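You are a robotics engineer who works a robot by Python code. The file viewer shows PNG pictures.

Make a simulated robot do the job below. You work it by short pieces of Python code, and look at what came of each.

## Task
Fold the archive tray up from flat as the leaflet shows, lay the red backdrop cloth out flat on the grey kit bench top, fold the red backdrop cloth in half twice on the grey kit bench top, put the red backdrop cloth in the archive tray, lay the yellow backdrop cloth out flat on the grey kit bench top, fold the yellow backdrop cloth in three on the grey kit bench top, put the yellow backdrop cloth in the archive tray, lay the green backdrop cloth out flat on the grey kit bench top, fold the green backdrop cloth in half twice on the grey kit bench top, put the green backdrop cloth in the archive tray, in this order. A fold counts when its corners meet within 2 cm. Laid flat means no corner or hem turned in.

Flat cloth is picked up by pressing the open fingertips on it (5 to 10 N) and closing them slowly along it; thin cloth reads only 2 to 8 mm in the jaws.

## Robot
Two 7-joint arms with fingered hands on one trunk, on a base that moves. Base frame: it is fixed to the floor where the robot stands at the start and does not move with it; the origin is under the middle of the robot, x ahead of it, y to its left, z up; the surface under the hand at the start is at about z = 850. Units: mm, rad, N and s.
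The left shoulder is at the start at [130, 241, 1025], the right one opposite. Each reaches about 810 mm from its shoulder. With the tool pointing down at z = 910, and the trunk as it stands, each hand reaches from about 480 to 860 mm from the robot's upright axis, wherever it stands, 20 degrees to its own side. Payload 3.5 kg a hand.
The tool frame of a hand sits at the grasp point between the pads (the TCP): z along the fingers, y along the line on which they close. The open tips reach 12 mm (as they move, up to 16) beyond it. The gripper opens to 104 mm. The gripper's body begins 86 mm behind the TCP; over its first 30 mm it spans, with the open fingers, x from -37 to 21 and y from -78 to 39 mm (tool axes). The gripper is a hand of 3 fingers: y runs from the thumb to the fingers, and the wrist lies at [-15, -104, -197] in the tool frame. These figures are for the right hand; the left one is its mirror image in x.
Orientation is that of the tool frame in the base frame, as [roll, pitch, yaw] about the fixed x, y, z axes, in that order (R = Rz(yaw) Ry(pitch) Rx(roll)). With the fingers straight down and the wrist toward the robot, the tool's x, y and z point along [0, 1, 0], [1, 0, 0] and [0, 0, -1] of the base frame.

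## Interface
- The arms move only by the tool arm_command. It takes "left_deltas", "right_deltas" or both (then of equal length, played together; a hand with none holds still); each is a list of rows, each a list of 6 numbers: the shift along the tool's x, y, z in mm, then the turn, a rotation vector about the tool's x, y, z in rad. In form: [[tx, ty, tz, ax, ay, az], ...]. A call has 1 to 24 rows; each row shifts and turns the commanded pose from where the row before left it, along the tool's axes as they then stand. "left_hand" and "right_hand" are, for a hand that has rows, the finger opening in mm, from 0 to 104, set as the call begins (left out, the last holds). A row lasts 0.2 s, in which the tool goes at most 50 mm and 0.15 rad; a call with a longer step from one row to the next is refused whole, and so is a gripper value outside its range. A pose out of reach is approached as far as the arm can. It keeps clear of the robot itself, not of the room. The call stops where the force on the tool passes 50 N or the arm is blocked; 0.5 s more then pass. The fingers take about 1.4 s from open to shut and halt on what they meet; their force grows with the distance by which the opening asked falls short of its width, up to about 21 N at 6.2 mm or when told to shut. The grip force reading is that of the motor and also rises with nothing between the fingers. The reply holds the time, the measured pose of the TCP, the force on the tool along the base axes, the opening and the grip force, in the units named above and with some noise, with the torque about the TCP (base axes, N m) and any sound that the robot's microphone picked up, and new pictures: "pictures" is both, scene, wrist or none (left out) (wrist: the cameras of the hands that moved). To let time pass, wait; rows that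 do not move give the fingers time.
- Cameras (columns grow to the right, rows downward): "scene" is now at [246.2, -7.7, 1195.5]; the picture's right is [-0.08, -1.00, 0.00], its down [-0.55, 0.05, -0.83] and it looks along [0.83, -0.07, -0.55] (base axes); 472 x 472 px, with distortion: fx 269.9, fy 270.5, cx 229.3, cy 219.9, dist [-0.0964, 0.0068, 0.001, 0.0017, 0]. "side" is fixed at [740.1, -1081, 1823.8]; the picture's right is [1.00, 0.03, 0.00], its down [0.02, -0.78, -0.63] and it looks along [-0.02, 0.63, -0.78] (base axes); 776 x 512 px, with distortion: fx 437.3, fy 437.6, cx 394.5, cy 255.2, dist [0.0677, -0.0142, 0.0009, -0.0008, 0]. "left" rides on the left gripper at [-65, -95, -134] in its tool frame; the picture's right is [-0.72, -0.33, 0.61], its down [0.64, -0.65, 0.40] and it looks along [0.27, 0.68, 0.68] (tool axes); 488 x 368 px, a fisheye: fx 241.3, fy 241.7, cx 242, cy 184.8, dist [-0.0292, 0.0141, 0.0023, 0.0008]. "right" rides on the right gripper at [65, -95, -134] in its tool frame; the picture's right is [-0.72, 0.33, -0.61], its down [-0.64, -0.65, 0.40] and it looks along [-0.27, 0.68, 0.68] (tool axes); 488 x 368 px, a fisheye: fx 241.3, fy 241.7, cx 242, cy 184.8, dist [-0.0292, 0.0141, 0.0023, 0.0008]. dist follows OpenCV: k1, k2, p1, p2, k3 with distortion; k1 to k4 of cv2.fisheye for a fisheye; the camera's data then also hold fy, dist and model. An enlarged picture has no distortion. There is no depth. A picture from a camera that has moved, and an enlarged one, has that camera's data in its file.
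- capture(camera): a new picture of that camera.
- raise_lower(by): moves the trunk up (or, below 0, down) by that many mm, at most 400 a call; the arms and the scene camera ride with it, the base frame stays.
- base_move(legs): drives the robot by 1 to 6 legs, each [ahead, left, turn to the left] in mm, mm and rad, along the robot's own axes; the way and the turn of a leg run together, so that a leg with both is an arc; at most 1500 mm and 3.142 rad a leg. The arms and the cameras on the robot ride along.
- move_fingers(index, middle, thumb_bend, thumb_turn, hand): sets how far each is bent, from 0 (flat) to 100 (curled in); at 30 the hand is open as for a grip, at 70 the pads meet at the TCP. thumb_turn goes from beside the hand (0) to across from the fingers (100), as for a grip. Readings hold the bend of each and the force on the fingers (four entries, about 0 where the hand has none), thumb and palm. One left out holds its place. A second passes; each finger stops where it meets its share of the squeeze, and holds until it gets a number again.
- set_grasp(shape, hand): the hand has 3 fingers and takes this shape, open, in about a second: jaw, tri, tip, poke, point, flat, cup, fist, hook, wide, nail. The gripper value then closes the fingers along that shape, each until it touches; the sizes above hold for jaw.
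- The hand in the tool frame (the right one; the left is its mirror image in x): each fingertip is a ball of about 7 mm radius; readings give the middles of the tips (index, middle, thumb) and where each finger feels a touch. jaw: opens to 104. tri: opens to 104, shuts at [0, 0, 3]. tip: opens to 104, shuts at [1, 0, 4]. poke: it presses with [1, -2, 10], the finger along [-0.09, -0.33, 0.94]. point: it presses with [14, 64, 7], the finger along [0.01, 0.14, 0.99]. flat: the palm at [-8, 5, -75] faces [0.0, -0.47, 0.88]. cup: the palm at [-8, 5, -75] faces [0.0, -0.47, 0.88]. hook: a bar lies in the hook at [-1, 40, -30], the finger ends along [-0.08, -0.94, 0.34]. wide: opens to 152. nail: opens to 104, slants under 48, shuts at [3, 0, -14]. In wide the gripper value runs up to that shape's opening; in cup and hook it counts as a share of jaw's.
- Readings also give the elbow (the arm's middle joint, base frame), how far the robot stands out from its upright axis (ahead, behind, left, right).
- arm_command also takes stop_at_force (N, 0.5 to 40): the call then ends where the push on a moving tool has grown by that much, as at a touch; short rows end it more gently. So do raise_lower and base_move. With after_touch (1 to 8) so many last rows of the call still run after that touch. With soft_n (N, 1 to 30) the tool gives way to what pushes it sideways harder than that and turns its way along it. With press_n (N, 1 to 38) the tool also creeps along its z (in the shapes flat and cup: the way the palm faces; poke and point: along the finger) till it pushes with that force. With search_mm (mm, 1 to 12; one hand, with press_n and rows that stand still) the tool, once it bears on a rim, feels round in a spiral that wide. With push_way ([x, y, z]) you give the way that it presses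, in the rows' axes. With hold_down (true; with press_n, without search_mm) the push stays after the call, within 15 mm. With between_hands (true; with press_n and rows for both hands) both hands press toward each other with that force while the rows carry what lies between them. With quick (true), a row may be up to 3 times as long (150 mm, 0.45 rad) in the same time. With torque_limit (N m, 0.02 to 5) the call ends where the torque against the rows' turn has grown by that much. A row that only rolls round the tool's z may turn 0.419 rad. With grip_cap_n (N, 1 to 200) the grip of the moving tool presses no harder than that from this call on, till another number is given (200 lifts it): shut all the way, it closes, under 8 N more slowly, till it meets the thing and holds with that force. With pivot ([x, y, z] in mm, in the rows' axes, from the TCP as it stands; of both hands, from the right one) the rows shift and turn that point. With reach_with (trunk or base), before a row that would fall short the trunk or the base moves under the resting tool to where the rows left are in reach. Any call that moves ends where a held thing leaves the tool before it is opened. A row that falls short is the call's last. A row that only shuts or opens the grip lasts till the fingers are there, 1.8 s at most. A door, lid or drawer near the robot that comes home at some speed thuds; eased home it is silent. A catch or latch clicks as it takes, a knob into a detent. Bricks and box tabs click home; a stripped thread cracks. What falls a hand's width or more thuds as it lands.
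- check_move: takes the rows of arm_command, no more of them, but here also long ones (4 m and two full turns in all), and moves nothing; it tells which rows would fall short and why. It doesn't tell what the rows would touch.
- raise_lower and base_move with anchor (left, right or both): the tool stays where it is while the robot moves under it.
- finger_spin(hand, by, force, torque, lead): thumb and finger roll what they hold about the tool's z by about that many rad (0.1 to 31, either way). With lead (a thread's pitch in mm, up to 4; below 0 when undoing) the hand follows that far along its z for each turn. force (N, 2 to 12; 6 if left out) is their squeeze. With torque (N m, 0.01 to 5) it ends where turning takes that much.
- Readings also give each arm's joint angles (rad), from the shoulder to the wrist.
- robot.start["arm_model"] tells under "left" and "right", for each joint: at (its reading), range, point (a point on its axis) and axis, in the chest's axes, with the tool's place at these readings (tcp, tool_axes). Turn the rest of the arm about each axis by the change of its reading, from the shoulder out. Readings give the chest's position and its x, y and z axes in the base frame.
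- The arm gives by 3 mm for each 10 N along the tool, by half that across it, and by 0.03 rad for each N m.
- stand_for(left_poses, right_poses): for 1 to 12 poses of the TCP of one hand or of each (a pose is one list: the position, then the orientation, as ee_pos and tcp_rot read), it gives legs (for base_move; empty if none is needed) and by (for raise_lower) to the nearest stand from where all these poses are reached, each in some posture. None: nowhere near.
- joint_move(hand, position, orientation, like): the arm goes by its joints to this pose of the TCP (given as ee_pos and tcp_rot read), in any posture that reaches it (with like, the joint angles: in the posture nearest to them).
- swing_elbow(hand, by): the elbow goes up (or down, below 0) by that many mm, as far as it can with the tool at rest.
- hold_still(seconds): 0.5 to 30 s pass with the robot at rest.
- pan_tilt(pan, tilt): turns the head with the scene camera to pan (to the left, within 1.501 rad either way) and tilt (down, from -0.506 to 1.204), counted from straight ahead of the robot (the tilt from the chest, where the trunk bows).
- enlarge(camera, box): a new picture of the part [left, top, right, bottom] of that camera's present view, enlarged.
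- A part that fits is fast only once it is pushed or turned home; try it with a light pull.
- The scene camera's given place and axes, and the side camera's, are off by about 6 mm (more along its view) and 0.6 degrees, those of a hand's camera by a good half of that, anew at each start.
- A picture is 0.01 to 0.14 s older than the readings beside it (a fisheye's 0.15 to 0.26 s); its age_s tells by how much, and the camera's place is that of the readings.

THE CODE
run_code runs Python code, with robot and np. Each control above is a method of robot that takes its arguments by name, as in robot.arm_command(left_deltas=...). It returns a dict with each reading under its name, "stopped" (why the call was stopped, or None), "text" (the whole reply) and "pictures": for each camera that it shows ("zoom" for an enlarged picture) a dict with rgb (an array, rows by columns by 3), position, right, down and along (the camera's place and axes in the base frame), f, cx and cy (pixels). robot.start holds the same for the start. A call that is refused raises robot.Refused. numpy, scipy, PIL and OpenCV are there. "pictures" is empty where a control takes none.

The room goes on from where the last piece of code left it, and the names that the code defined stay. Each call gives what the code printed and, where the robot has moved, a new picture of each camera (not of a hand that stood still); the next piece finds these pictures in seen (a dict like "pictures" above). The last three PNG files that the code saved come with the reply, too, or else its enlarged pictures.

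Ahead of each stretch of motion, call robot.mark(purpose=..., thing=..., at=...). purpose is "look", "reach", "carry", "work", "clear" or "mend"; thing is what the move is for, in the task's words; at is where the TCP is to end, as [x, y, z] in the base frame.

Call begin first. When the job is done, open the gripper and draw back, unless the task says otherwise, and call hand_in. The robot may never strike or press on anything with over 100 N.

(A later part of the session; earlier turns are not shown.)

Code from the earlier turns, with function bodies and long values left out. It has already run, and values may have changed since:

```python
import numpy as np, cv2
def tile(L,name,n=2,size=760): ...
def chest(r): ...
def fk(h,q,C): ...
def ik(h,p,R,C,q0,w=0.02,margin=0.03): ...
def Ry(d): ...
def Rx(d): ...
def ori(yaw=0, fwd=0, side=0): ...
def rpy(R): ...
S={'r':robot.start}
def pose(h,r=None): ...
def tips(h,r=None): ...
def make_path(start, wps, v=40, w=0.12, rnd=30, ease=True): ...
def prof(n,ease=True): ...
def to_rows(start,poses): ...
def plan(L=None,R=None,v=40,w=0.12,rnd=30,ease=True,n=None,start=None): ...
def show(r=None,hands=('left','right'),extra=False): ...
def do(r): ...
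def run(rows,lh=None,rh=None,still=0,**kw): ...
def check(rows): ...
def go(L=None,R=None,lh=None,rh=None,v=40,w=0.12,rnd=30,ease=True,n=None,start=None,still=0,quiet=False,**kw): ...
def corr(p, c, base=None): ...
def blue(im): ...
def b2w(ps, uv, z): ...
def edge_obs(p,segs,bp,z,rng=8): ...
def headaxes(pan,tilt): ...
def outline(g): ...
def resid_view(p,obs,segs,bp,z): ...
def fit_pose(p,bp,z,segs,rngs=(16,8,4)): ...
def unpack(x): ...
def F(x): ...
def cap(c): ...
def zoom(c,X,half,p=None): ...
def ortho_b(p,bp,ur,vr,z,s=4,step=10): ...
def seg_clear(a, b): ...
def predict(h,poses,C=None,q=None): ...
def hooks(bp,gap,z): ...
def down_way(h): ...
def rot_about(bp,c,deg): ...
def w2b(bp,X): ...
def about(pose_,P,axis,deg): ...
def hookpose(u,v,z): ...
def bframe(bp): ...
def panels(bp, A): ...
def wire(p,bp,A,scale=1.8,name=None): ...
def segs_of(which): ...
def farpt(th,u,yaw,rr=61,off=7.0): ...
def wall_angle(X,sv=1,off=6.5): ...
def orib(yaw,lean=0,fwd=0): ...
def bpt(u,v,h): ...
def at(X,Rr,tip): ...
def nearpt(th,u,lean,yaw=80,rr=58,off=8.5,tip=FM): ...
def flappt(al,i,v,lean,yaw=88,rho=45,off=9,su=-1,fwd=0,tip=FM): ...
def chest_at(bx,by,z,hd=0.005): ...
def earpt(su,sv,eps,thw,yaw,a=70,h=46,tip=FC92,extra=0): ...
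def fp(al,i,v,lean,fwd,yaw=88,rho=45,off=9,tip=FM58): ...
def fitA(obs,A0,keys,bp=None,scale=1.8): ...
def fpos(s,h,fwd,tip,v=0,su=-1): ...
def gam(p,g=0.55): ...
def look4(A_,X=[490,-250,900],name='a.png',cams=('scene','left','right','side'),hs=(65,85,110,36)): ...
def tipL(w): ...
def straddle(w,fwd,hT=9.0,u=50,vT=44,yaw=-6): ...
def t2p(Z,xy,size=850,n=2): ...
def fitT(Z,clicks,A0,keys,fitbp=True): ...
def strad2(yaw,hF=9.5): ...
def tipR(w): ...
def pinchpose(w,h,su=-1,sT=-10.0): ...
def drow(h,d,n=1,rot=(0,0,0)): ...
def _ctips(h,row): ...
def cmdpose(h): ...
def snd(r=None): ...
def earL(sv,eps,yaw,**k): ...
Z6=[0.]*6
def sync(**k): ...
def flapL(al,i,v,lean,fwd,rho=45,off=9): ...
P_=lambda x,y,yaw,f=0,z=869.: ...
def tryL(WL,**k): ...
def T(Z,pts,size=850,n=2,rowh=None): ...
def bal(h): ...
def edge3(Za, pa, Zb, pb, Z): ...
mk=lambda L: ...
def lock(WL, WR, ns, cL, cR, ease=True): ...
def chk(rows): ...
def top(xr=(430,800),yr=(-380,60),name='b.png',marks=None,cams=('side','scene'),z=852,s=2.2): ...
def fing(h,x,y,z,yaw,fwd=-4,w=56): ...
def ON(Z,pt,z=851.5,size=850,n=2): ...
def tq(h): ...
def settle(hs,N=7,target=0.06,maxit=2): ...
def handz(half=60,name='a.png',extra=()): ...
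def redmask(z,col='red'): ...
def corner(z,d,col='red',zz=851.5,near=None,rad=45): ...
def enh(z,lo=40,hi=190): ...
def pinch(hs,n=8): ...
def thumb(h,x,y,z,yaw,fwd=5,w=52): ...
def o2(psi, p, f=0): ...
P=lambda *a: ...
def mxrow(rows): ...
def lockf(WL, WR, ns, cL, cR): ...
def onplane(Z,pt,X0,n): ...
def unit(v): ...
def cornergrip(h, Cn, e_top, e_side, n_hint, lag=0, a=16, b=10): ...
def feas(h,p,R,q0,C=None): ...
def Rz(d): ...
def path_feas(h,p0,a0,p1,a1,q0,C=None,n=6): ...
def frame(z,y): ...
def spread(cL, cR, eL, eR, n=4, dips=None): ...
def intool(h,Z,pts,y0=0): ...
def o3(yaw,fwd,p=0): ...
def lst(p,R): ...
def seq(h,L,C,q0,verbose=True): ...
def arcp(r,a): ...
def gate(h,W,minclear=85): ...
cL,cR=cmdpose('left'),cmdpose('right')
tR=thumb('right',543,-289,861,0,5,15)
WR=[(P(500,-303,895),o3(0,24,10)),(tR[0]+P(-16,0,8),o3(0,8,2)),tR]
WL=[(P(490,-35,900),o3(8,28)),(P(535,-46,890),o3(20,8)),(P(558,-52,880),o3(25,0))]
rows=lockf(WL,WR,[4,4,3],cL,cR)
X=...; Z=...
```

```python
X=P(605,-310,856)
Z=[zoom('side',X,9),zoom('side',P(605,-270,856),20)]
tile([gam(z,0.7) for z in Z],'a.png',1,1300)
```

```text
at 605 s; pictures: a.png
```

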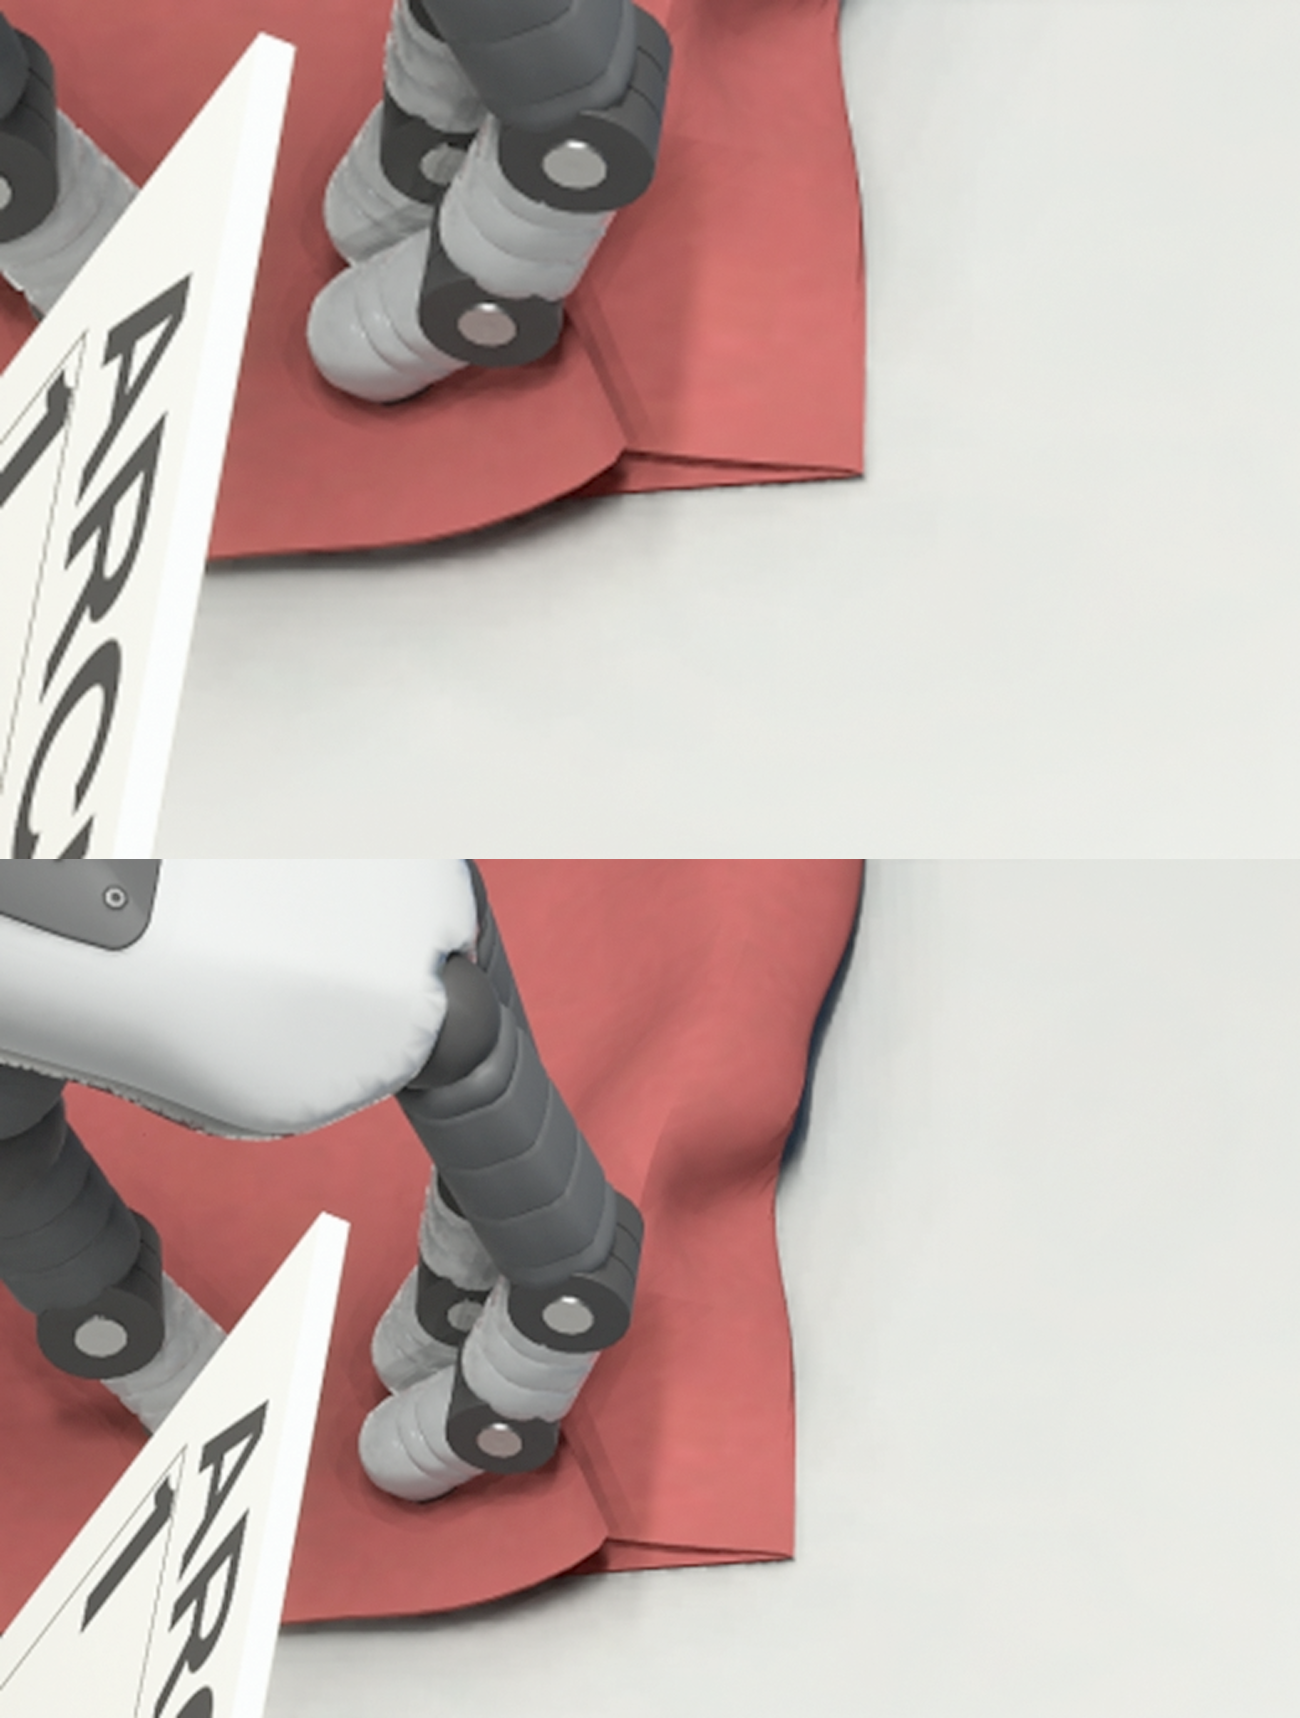

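```python
cL,cR=cmdpose('left'),cmdpose('right')
pL0,pR0=P(574,-63,863.5),P(547,-262,863.5)
WR=[(P(553,-285,873),o3(6,3)),(P(548,-268,874),o3(40,0)),(pR0,o3(58,-1))]
WL=[(P(562,-55,878),o3(25,0)),(P(570,-60,873),o3(25,0)),(pL0,o3(25,-1))]
c0=P(563,-165,0);c1=P(563,-130,0);ang=-93
def rigid(p,R_,s,c0,c1,ang,bulge=P(0,0,0)):
    Q=Rz(ang*s);return c0+(c1-c0)*s+bulge*np.sin(np.pi*s)+Q@(p-c0),Q@R_
ss=np.linspace(0,1,7)[1:]
RL_=[rigid(pL0,o3(25,-1),s,c0,c1,ang,P(14,0,0)) for s in ss];RR_=[rigid(pR0,o3(58,-1),s,c0,c1,ang,P(14,0,0)) for s in ss]
okR=gate('right',WR+RR_);okL=gate('left',WL+RL_);print(RL_[-1][0],RR_[-1][0])
rows=lockf(WL,WR,[2,5,3],cL,cR)
rows2=lockf(RL_,RR_,[3,3,3,3,3,3],(pL0,o3(25,-1)),(pR0,o3(58,-1)))
allr={h:rows[h]+rows2[h] for h in rows};chk(allr)
```

```text
right [(0.0, 0.0, 0.79, 6.0, 178.0), (0.0, 0.0, 0.91, 2.0, 155.0), (0.0, 0.0, 0.86, 2.0, 134.0), (0.0, 0.0, 0.86, 2.0, 175.0), (0.0, 0.0, 0.76, 6.0, 219.0), (0.0, 0.0, 0.61, 6.0, 262.0), (0.0, 0.0, 0.45, 6.0, 297.0), (0.0, 0.0, 0.3, 6.0, 325.0), (0.0, 0.0, 0.18, 2.0, 355.0)]
left [(0.0, 0.0, 0.43, 6.0, 401.0), (0.0, 0.0, 0.47, 6.0, 395.0), (0.0, 0.0, 0.47, 2.0, 392.0), (0.0, 0.0, 0.49, 2.0, 410.0), (0.0, 0.0, 0.45, 2.0, 420.0), (0.0, 0.0, 0.32, 2.0, 421.0), (12.0, 0.05, 0.16, 4.0, 410.0), (24.0, 0.1, 0.16, 4.0, 390.0), (34.0, 0.15, 0.16, 4.0, 366.0)]
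[ 664.3 -146.3  863.5] [ 467.  -108.9  863.5]
28 rows [(np.float64(11.8), np.float64(0.09)), (np.float64(11.3), np.float64(0.134))] left hand would fall short: row 11, 12, 13, 14 (row 11: the arm is stretched; short by 15.0 mm and 0.175 rad; the last pose is in reach with the trunk moved by -250.0 mm; with reach_with the robot looks for a place from which the rows are in reach)
left fingertips at the last pose, as now bent (base frame): [[664.0, -163.0, 859.0], [680.0, -156.0, 859.0], [658.0, -132.0, 861.0]]
right fingertips at the last pose, as now bent (base frame): [[483.0, -112.0, 860.0], [473.0, -126.0, 860.0], [455.0, -100.0, 861.0]]
at 605 s; pictures: scene, side
```

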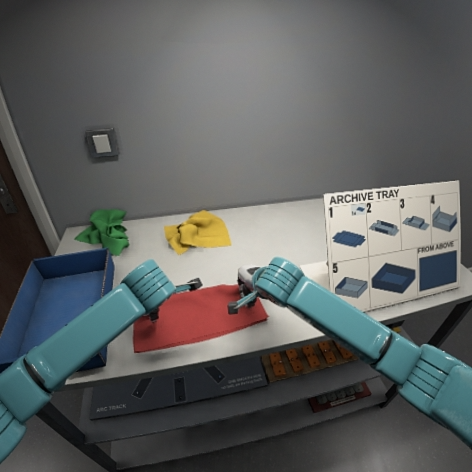

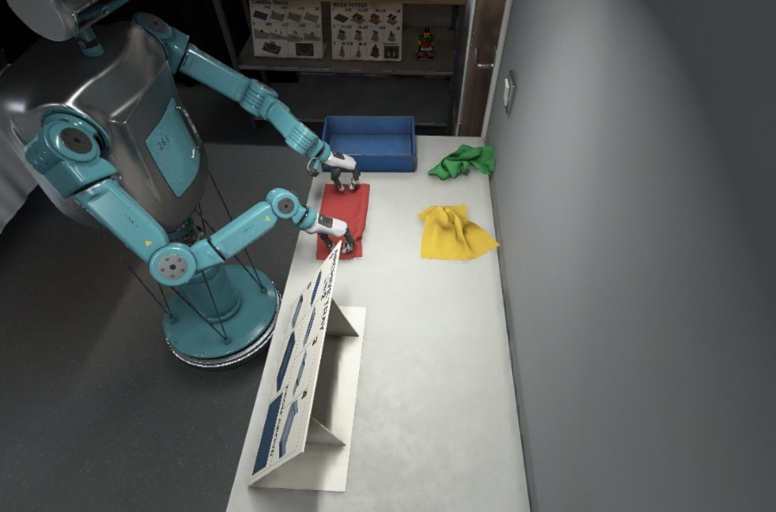

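```python
cL,cR=cmdpose('left'),cmdpose('right')
tL=thumb('left',568,-66,860,40,18,15);pR0=P(547,-262,863.5);RR0=o3(58,-1)
c0=P(563,-165,0);c1=P(563,-118,0);ang=-93
WR=[(P(553,-285,873),o3(6,3)),(P(548,-268,874),o3(40,0)),(pR0,RR0)]
WL=[(P(562,-53,879),o3(28,4)),(tL[0]+P(-4,0,8),o3(37,15)),tL]
RL_=[rigid(*tL,s,c0,c1,ang,P(10,0,0)) for s in ss];RR_=[rigid(pR0,RR0,s,c0,c1,ang,P(10,0,0)) for s in ss]
okR=gate('right',WR+RR_);okL=gate('left',WL+RL_);print(RL_[-1][0],RR_[-1][0])
rows=lockf(WL,WR,[2,5,3],cL,cR)
rows2=lockf(RL_,RR_,[3,3,3,3,3,3],tL,(pR0,RR0))
if chk({h:rows[h]+rows2[h] for h in rows}) and okR:
    robot.mark(purpose='reach',thing='red backdrop cloth',at=[float(v) for v in pR0])
    run(rows)
    do(robot.arm_command(left_deltas=[Z6]*2,right_deltas=[Z6]*2,press_n=3));show(S['r'])
    robot.mark(purpose='work',thing='red backdrop cloth',at=[float(v) for v in RR_[-1][0]])
    run(rows2,press_n=3);show(S['r'],extra=True)
    X=P(560,-120,860)
    Z=[zoom('scene',X,100),zoom('side',X,60),zoom('left',X,150),zoom('right',P(430,-120,855),130)]
    tile([gam(z,0.7) for z in Z],'a.png',2,850)
```

```text
right [(0.0, 0.0, 0.79, 6.0, 178.0), (0.0, 0.0, 0.91, 2.0, 155.0), (0.0, 0.0, 0.86, 2.0, 134.0), (0.0, 0.0, 0.86, 2.0, 178.0), (0.0, 0.0, 0.75, 6.0, 224.0), (0.0, 0.0, 0.6, 6.0, 268.0), (0.0, 0.0, 0.44, 6.0, 301.0), (0.0, 0.0, 0.3, 6.0, 329.0), (0.0, 0.0, 0.15, 2.0, 361.0)]
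left [(0.0, 0.0, 0.4, 6.0, 395.0), (0.0, 0.0, 0.35, 6.0, 353.0), (0.0, 0.0, 0.33, 2.0, 338.0), (0.0, 0.0, 0.44, 2.0, 373.0), (0.0, 0.0, 0.51, 2.0, 402.0), (0.0, 0.0, 0.55, 2.0, 417.0), (0.0, 0.0, 0.54, 2.0, 417.0), (0.0, 0.0, 0.42, 2.0, 401.0), (9.0, 0.03, 0.17, 4.0, 377.0)]
[ 669.2 -139.1  867. ] [467.  -96.9 863.5]
28 rows [(np.float64(11.5), np.float64(0.09)), (np.float64(11.8), np.float64(0.134))] left hand would fall short: row 14 (row 14: the arm is stretched; short by 11.0 mm and 0.14 rad; the last pose is in reach with the trunk moved by -100.0 mm; with reach_with the robot looks for a place from which the rows are in reach)
left fingertips at the last pose, as now bent (base frame): [[673.0, -155.0, 868.0], [687.0, -145.0, 868.0], [660.0, -128.0, 859.0]]
right fingertips at the last pose, as now bent (base frame): [[483.0, -100.0, 860.0], [473.0, -114.0, 860.0], [455.0, -88.0, 861.0]]
at 605 s; pictures: scene, side
```

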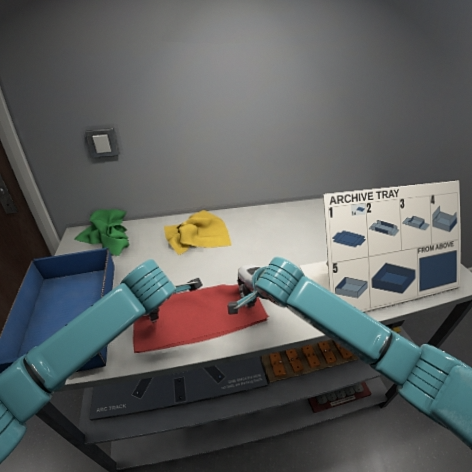

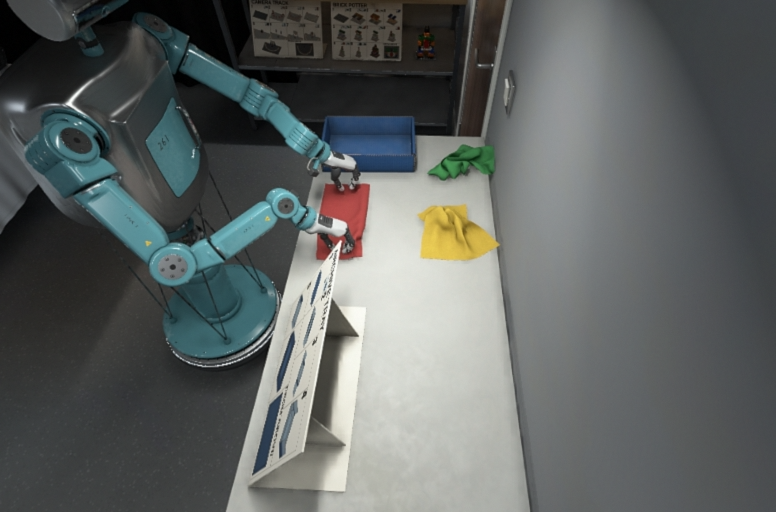

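```python
tL=thumb('left',568,-82,860,45,21,15)
WL=[(P(562,-55,879),o3(29,4)),(tL[0]+P(-4,2,8),o3(41,17)),tL]
RL_=[rigid(*tL,s,c0,c1,ang,P(8,0,0)) for s in ss];RR_=[rigid(pR0,RR0,s,c0,c1,ang,P(8,0,0)) for s in ss]
okR=gate('right',WR+RR_);okL=gate('left',WL+RL_);print(RL_[-1][0],RR_[-1][0])
rows=lockf(WL,WR,[2,5,3],cL,cR)
rows2=lockf(RL_,RR_,[3,3,3,3,3,3],tL,(pR0,RR0))
if chk({h:rows[h]+rows2[h] for h in rows}) and okR:
    robot.mark(purpose='reach',thing='red backdrop cloth',at=[float(v) for v in pR0])
    run(rows)
    do(robot.arm_command(left_deltas=[Z6]*2,right_deltas=[Z6]*2,press_n=3));show(S['r'])
    robot.mark(purpose='work',thing='red backdrop cloth',at=[float(v) for v in RR_[-1][0]])
    run(rows2,press_n=3);show(S['r'],extra=True)
    X=P(560,-120,860)
    Z=[zoom('scene',X,100),zoom('side',X,60),zoom('left',X,150),zoom('right',P(430,-120,855),130)]
    tile([gam(z,0.7) for z in Z],'a.png',2,850)
```

```text
right [(0.0, 0.0, 0.79, 6.0, 178.0), (0.0, 0.0, 0.91, 2.0, 155.0), (0.0, 0.0, 0.86, 2.0, 134.0), (0.0, 0.0, 0.86, 6.0, 178.0), (0.0, 0.0, 0.75, 6.0, 224.0), (0.0, 0.0, 0.59, 6.0, 268.0), (0.0, 0.0, 0.44, 6.0, 301.0), (0.0, 0.0, 0.3, 6.0, 329.0), (0.0, 0.0, 0.14, 2.0, 362.0)]
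left [(0.0, 0.0, 0.39, 6.0, 391.0), (0.0, 0.0, 0.29, 2.0, 327.0), (0.0, 0.0, 0.2, 2.0, 306.0), (0.0, 0.0, 0.35, 2.0, 343.0), (0.0, 0.0, 0.46, 2.0, 377.0), (0.0, 0.0, 0.53, 2.0, 398.0), (0.0, 0.0, 0.57, 2.0, 404.0), (0.0, 0.0, 0.55, 2.0, 392.0), (0.0, 0.0, 0.29, 3.0, 375.0)]
[ 653.9 -137.2  867.7] [467.  -96.9 863.5]
28 rows [(np.float64(9.8), np.float64(0.09)), (np.float64(11.7), np.float64(0.134))] every row is in reach
left fingertips at the last pose, as now bent (base frame): [[660.0, -153.0, 869.0], [672.0, -142.0, 869.0], [644.0, -127.0, 859.0]]
right fingertips at the last pose, as now bent (base frame): [[483.0, -100.0, 860.0], [473.0, -114.0, 860.0], [455.0, -88.0, 861.0]]
t 608.7 stopped: None base [-9.4, -117.3, 0.005]
  left [577.3 -72.8 868.1] z [ 0.2  0.2 -0.9] y [0.7 0.7 0.4] F [-1.3, -0.7, 3.9] w 14.7 g 0.1 ff [0.0, 0.1, 0.1, 0.0, 1.3, 0.1]
  right [ 547.8 -262.5  863.6] z [-0. -0. -1.] y [ 0.5  0.8 -0. ] F [-0.3, -0.5, 2.6] w 14.2 g 0.1 ff [0.0, 0.0, 0.0, 0.0, 0.0, 0.0]
   left_mean force : [-0.44, -0.04, 2.17]
   left_touch : [None, None, [-3.2, -17.7, 12.3]]
   right_mean force : [0.69, -0.05, 2.03]
   left joints allow a turn about the tool's z of : [2.793, -0.175]
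   right joints allow a turn about the tool's z of : [0.524, -0.873]
   stops so far : 1, the hardest at 67 N
t 612.9 stopped: None base [-9.4, -117.3, 0.005]
  left [ 653.9 -137.9  867.6] z [ 0.2 -0.3 -0.9] y [ 0.6 -0.7  0.4] F [0.5, -0.5, 0.3] w 15.0 g 0.1 ff [0.0, 0.1, 0.0, 0.0, 0.0, 0.0]
    q [1.513, -0.07, -2.576, 0.618, 1.021, 0.316, 1.169] elbow [339.0, 85.9, 1168.4] tips [[659.5, -153.3, 869.4], [671.5, -142.0, 869.2], [645.3, -127.8, 859.1]]
  right [466.2 -96.8 863.1] z [-0.  0. -1.] y [ 0.8 -0.6 -0. ] F [0.2, -1.2, 3.3] w 15.4 g 0.0 ff [0.1, 0.1, 0.0, 0.0, 0.0, 0.0]
    q [0.665, -0.213, -0.899, 1.375, -0.328, -1.834, 1.408] elbow [215.8, -272.7, 1004.2] tips [[482.3, -100.8, 859.2], [472.0, -114.1, 858.6], [454.3, -87.6, 860.4]]
   left joints allow a turn about the tool's z of : [0.175, -0.175]
   right joints allow a turn about the tool's z of : [0.0, -2.967]
   stops so far : 1, the hardest at 67 N
at 613 s; pictures: scene, right, left, side, a.png
```

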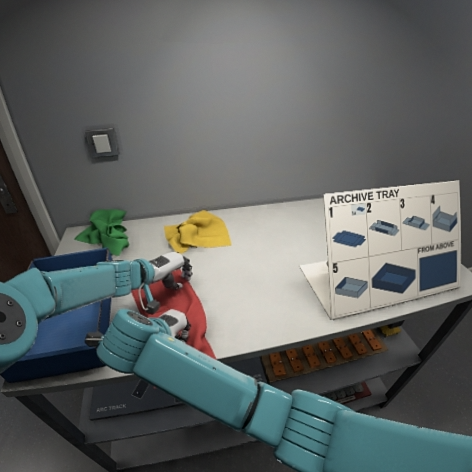

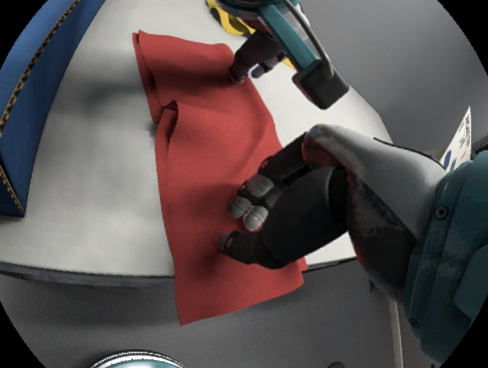

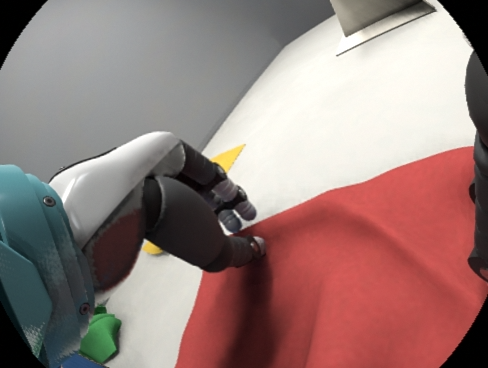

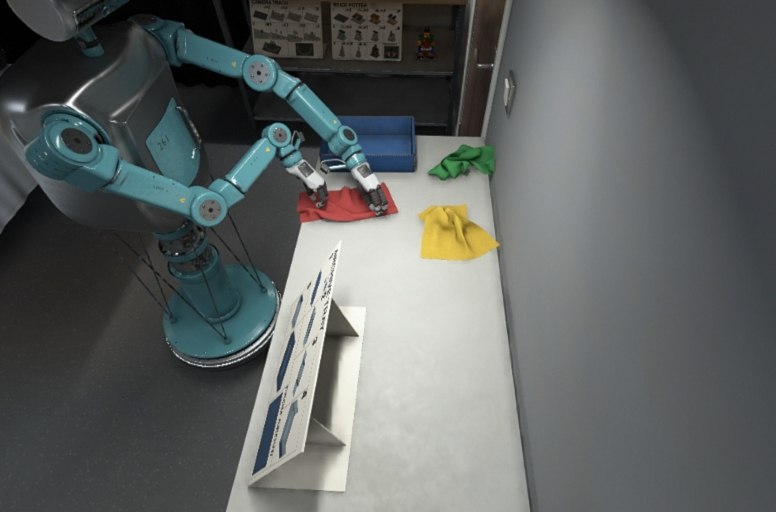

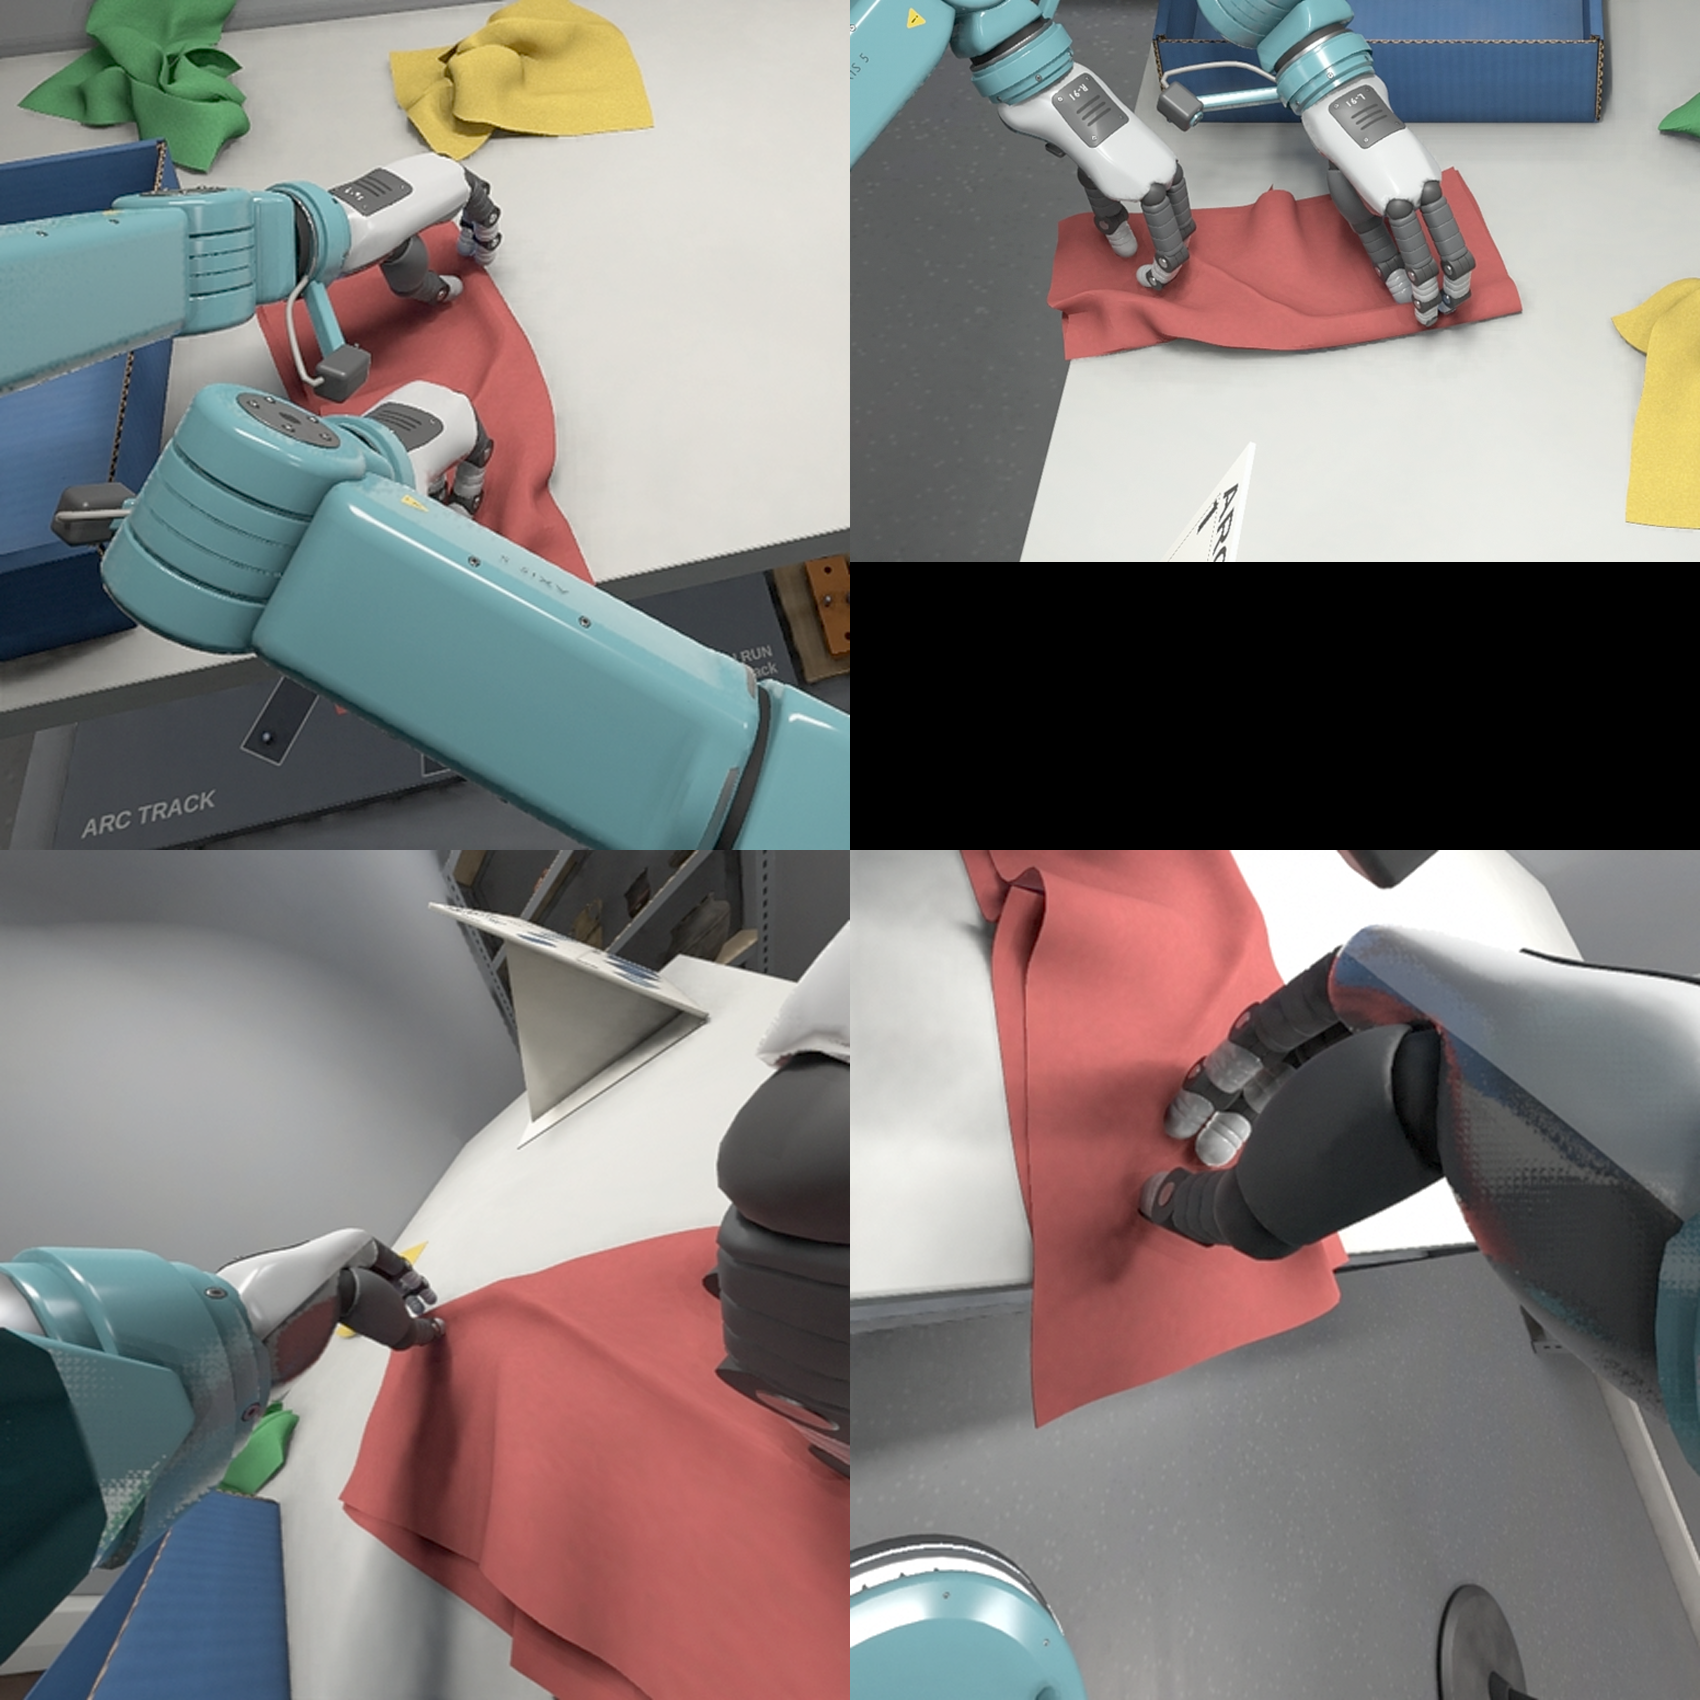

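```python
cL,cR=cmdpose('left'),cmdpose('right')
WL=[(cL[0]+P(-2,2,18),cL[1]),(P(560,-75,925),o3(-38,24)),(P(450,-45,915),o3(-28,38)),(P(368,-45,885),o3(-25,55))]
WR=[(cR[0]+P(0,0,18),cR[1]),(P(445,-150,915),o3(-8,14)),(P(405,-180,905),o3(15,35)),(P(375,-180,885),o3(25,50))]
okR=gate('right',WR);okL=gate('left',WL)
rows=lockf(WL,WR,[2,5,5,5],cL,cR)
if chk(rows) and okR:
    robot.mark(purpose='reach',thing='red backdrop cloth',at=[410,-70,858])
    run(rows,lh=36,rh=36,still=1);show(S['r'],extra=True)
    X=P(420,-125,855)
    Z=[zoom('scene',P(520,-125,855),90),zoom('side',P(520,-125,855),50),zoom('left',X,100),zoom('right',X,100)]
    tile([gam(z,0.6) for z in Z],'a.png',2,850)
```

```text
right [(0.0, 0.0, 0.13, 6.0, 346.0), (0.0, 0.0, 0.27, 6.0, 294.0), (0.0, 0.0, 0.3, 4.0, 302.0), (0.0, 0.0, 0.44, 4.0, 300.0)]
left [(0.0, 0.0, 0.08, 3.0, 371.0), (0.0, 0.0, 0.03, 3.0, 403.0), (0.0, 0.0, 0.03, 3.0, 431.0), (0.0, 0.0, 0.03, 3.0, 439.0)]
17 rows [(np.float64(29.2), np.float64(0.068)), (np.float64(17.2), np.float64(0.142))] every row is in reach
left fingertips at the last pose, as now bent (base frame): [[376.0, -55.0, 895.0], [383.0, -40.0, 895.0], [362.0, -42.0, 870.0]]
right fingertips at the last pose, as now bent (base frame): [[384.0, -169.0, 893.0], [392.0, -184.0, 894.0], [369.0, -183.0, 872.0]]
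t 617.2 stopped: None base [-9.5, -117.3, 0.005]
  left [368.5 -43.6 884.5] z [ 0.7 -0.3 -0.6] y [ 0.5 -0.2  0.8] F [-1.1, 1.4, -0.3] w 34.0 g 0.0 ff [0.0, 0.1, 0.0, 0.0, 0.0, 0.0]
    q [0.126, 0.733, -1.14, 2.025, -1.531, -0.764, 1.915] elbow [60.0, 303.6, 997.2] tips [[381.9, -56.3, 902.1], [389.0, -41.4, 902.7], [356.9, -38.9, 861.5]]
  right [ 374.2 -179.3  884.2] z [ 0.7  0.3 -0.7] y [0.6 0.3 0.8] F [0.0, -0.7, -0.1] w 34.1 g 0.1 ff [0.0, 0.1, 0.1, 0.0, 0.1, 0.1]
    q [0.468, 0.766, -1.508, 2.079, -1.227, -0.995, 1.801] elbow [133.7, -545.9, 1017.8] tips [[389.3, -165.5, 900.8], [396.8, -181.2, 900.3], [361.0, -185.4, 862.3]]
   left joints allow a turn about the tool's z of : [4.189, -1.222]
   right joints allow a turn about the tool's z of : [1.396, -4.538]
   stops so far : 1, the hardest at 67 N
at 617 s; pictures: scene, right, left, side, a.png
```

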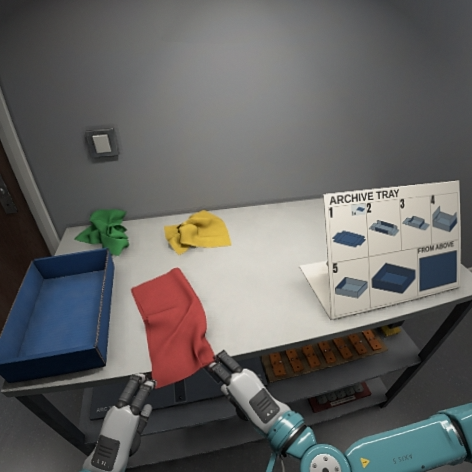

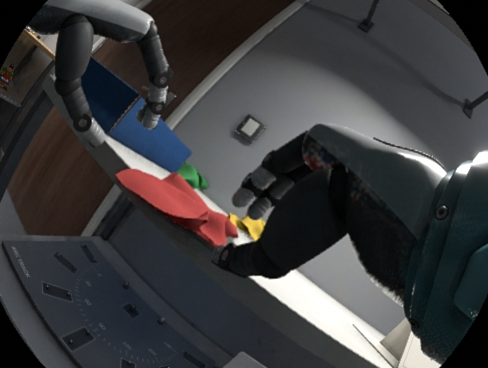

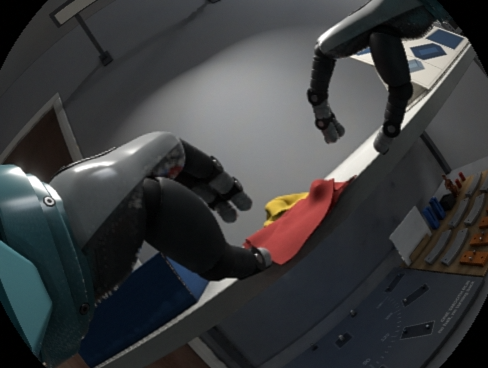

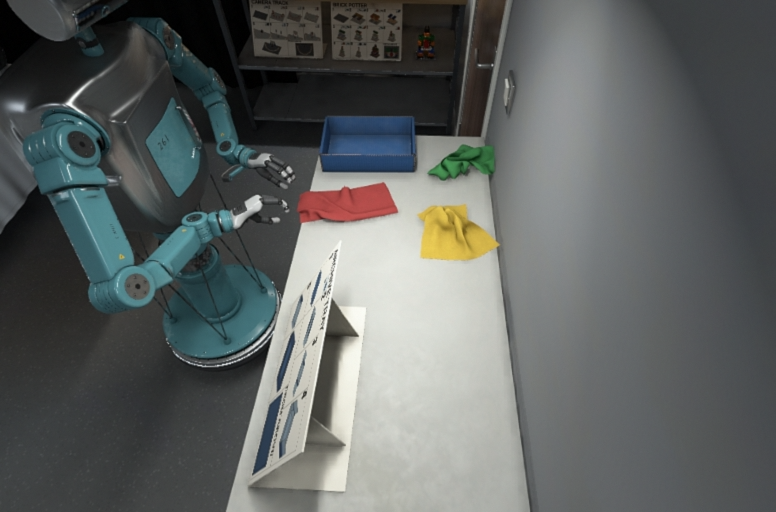

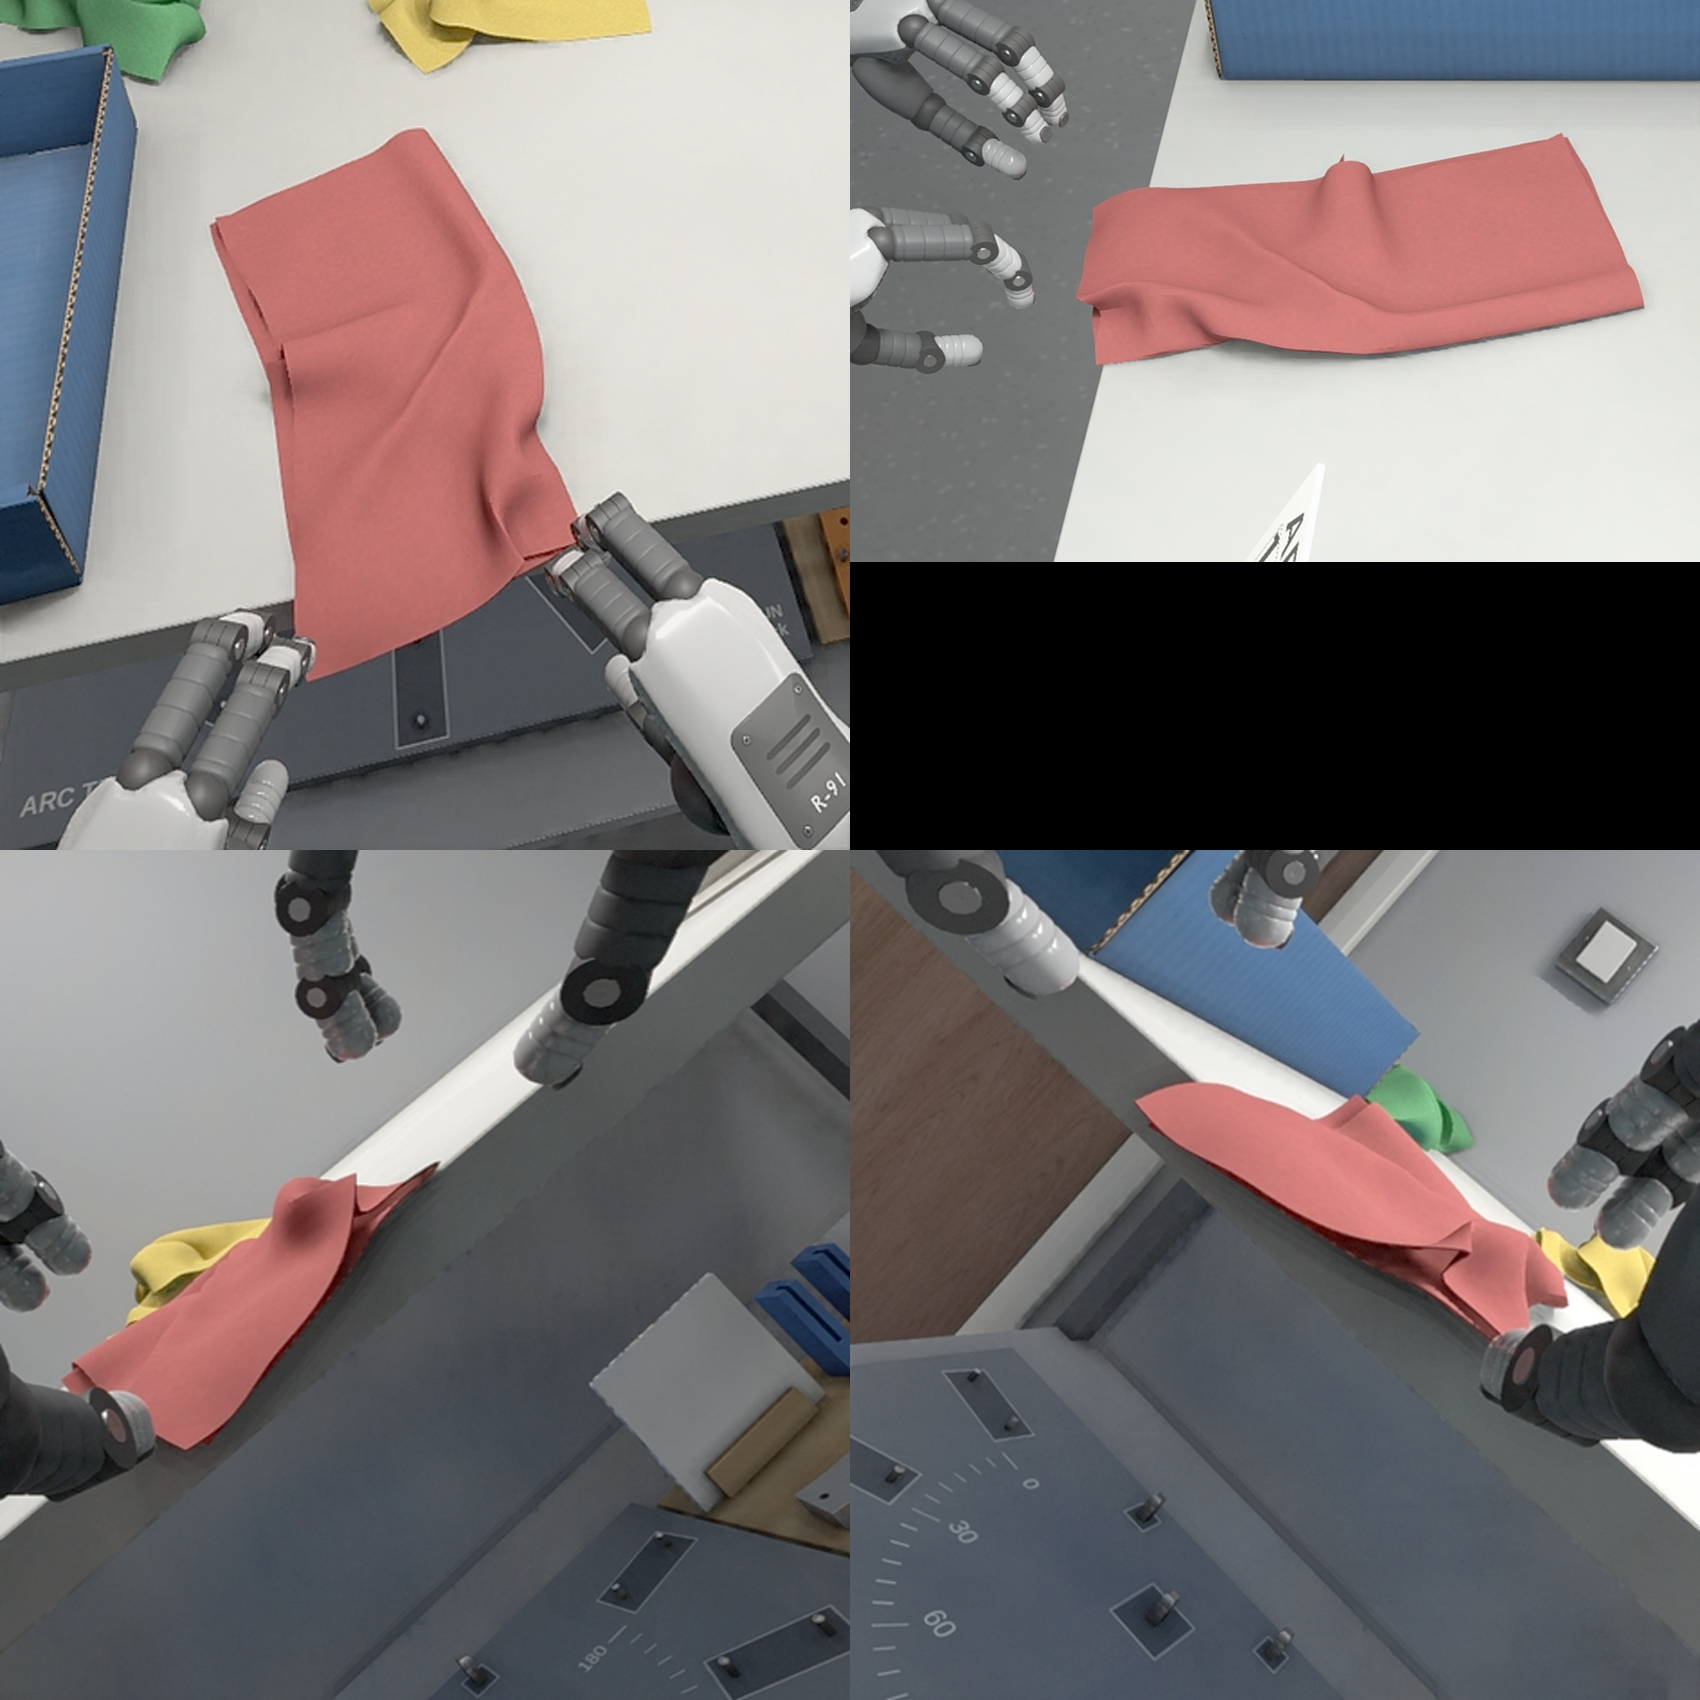

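```python
X=P(418,-165,857)
Z1=[zoom('side',X,14),zoom('scene',X,20),zoom('left',X,34),zoom('right',X,40)]
tile([gam(z,0.55) for z in Z1],'a.png',2,850)
X=P(410,-72,842)
Z2=[zoom('side',X,14),zoom('scene',X,20),zoom('left',X,34),zoom('right',X,34)]
tile([gam(z,0.55) for z in Z2],'b.png',2,850)
```

```text
at 617 s; pictures: a.png, b.png
```

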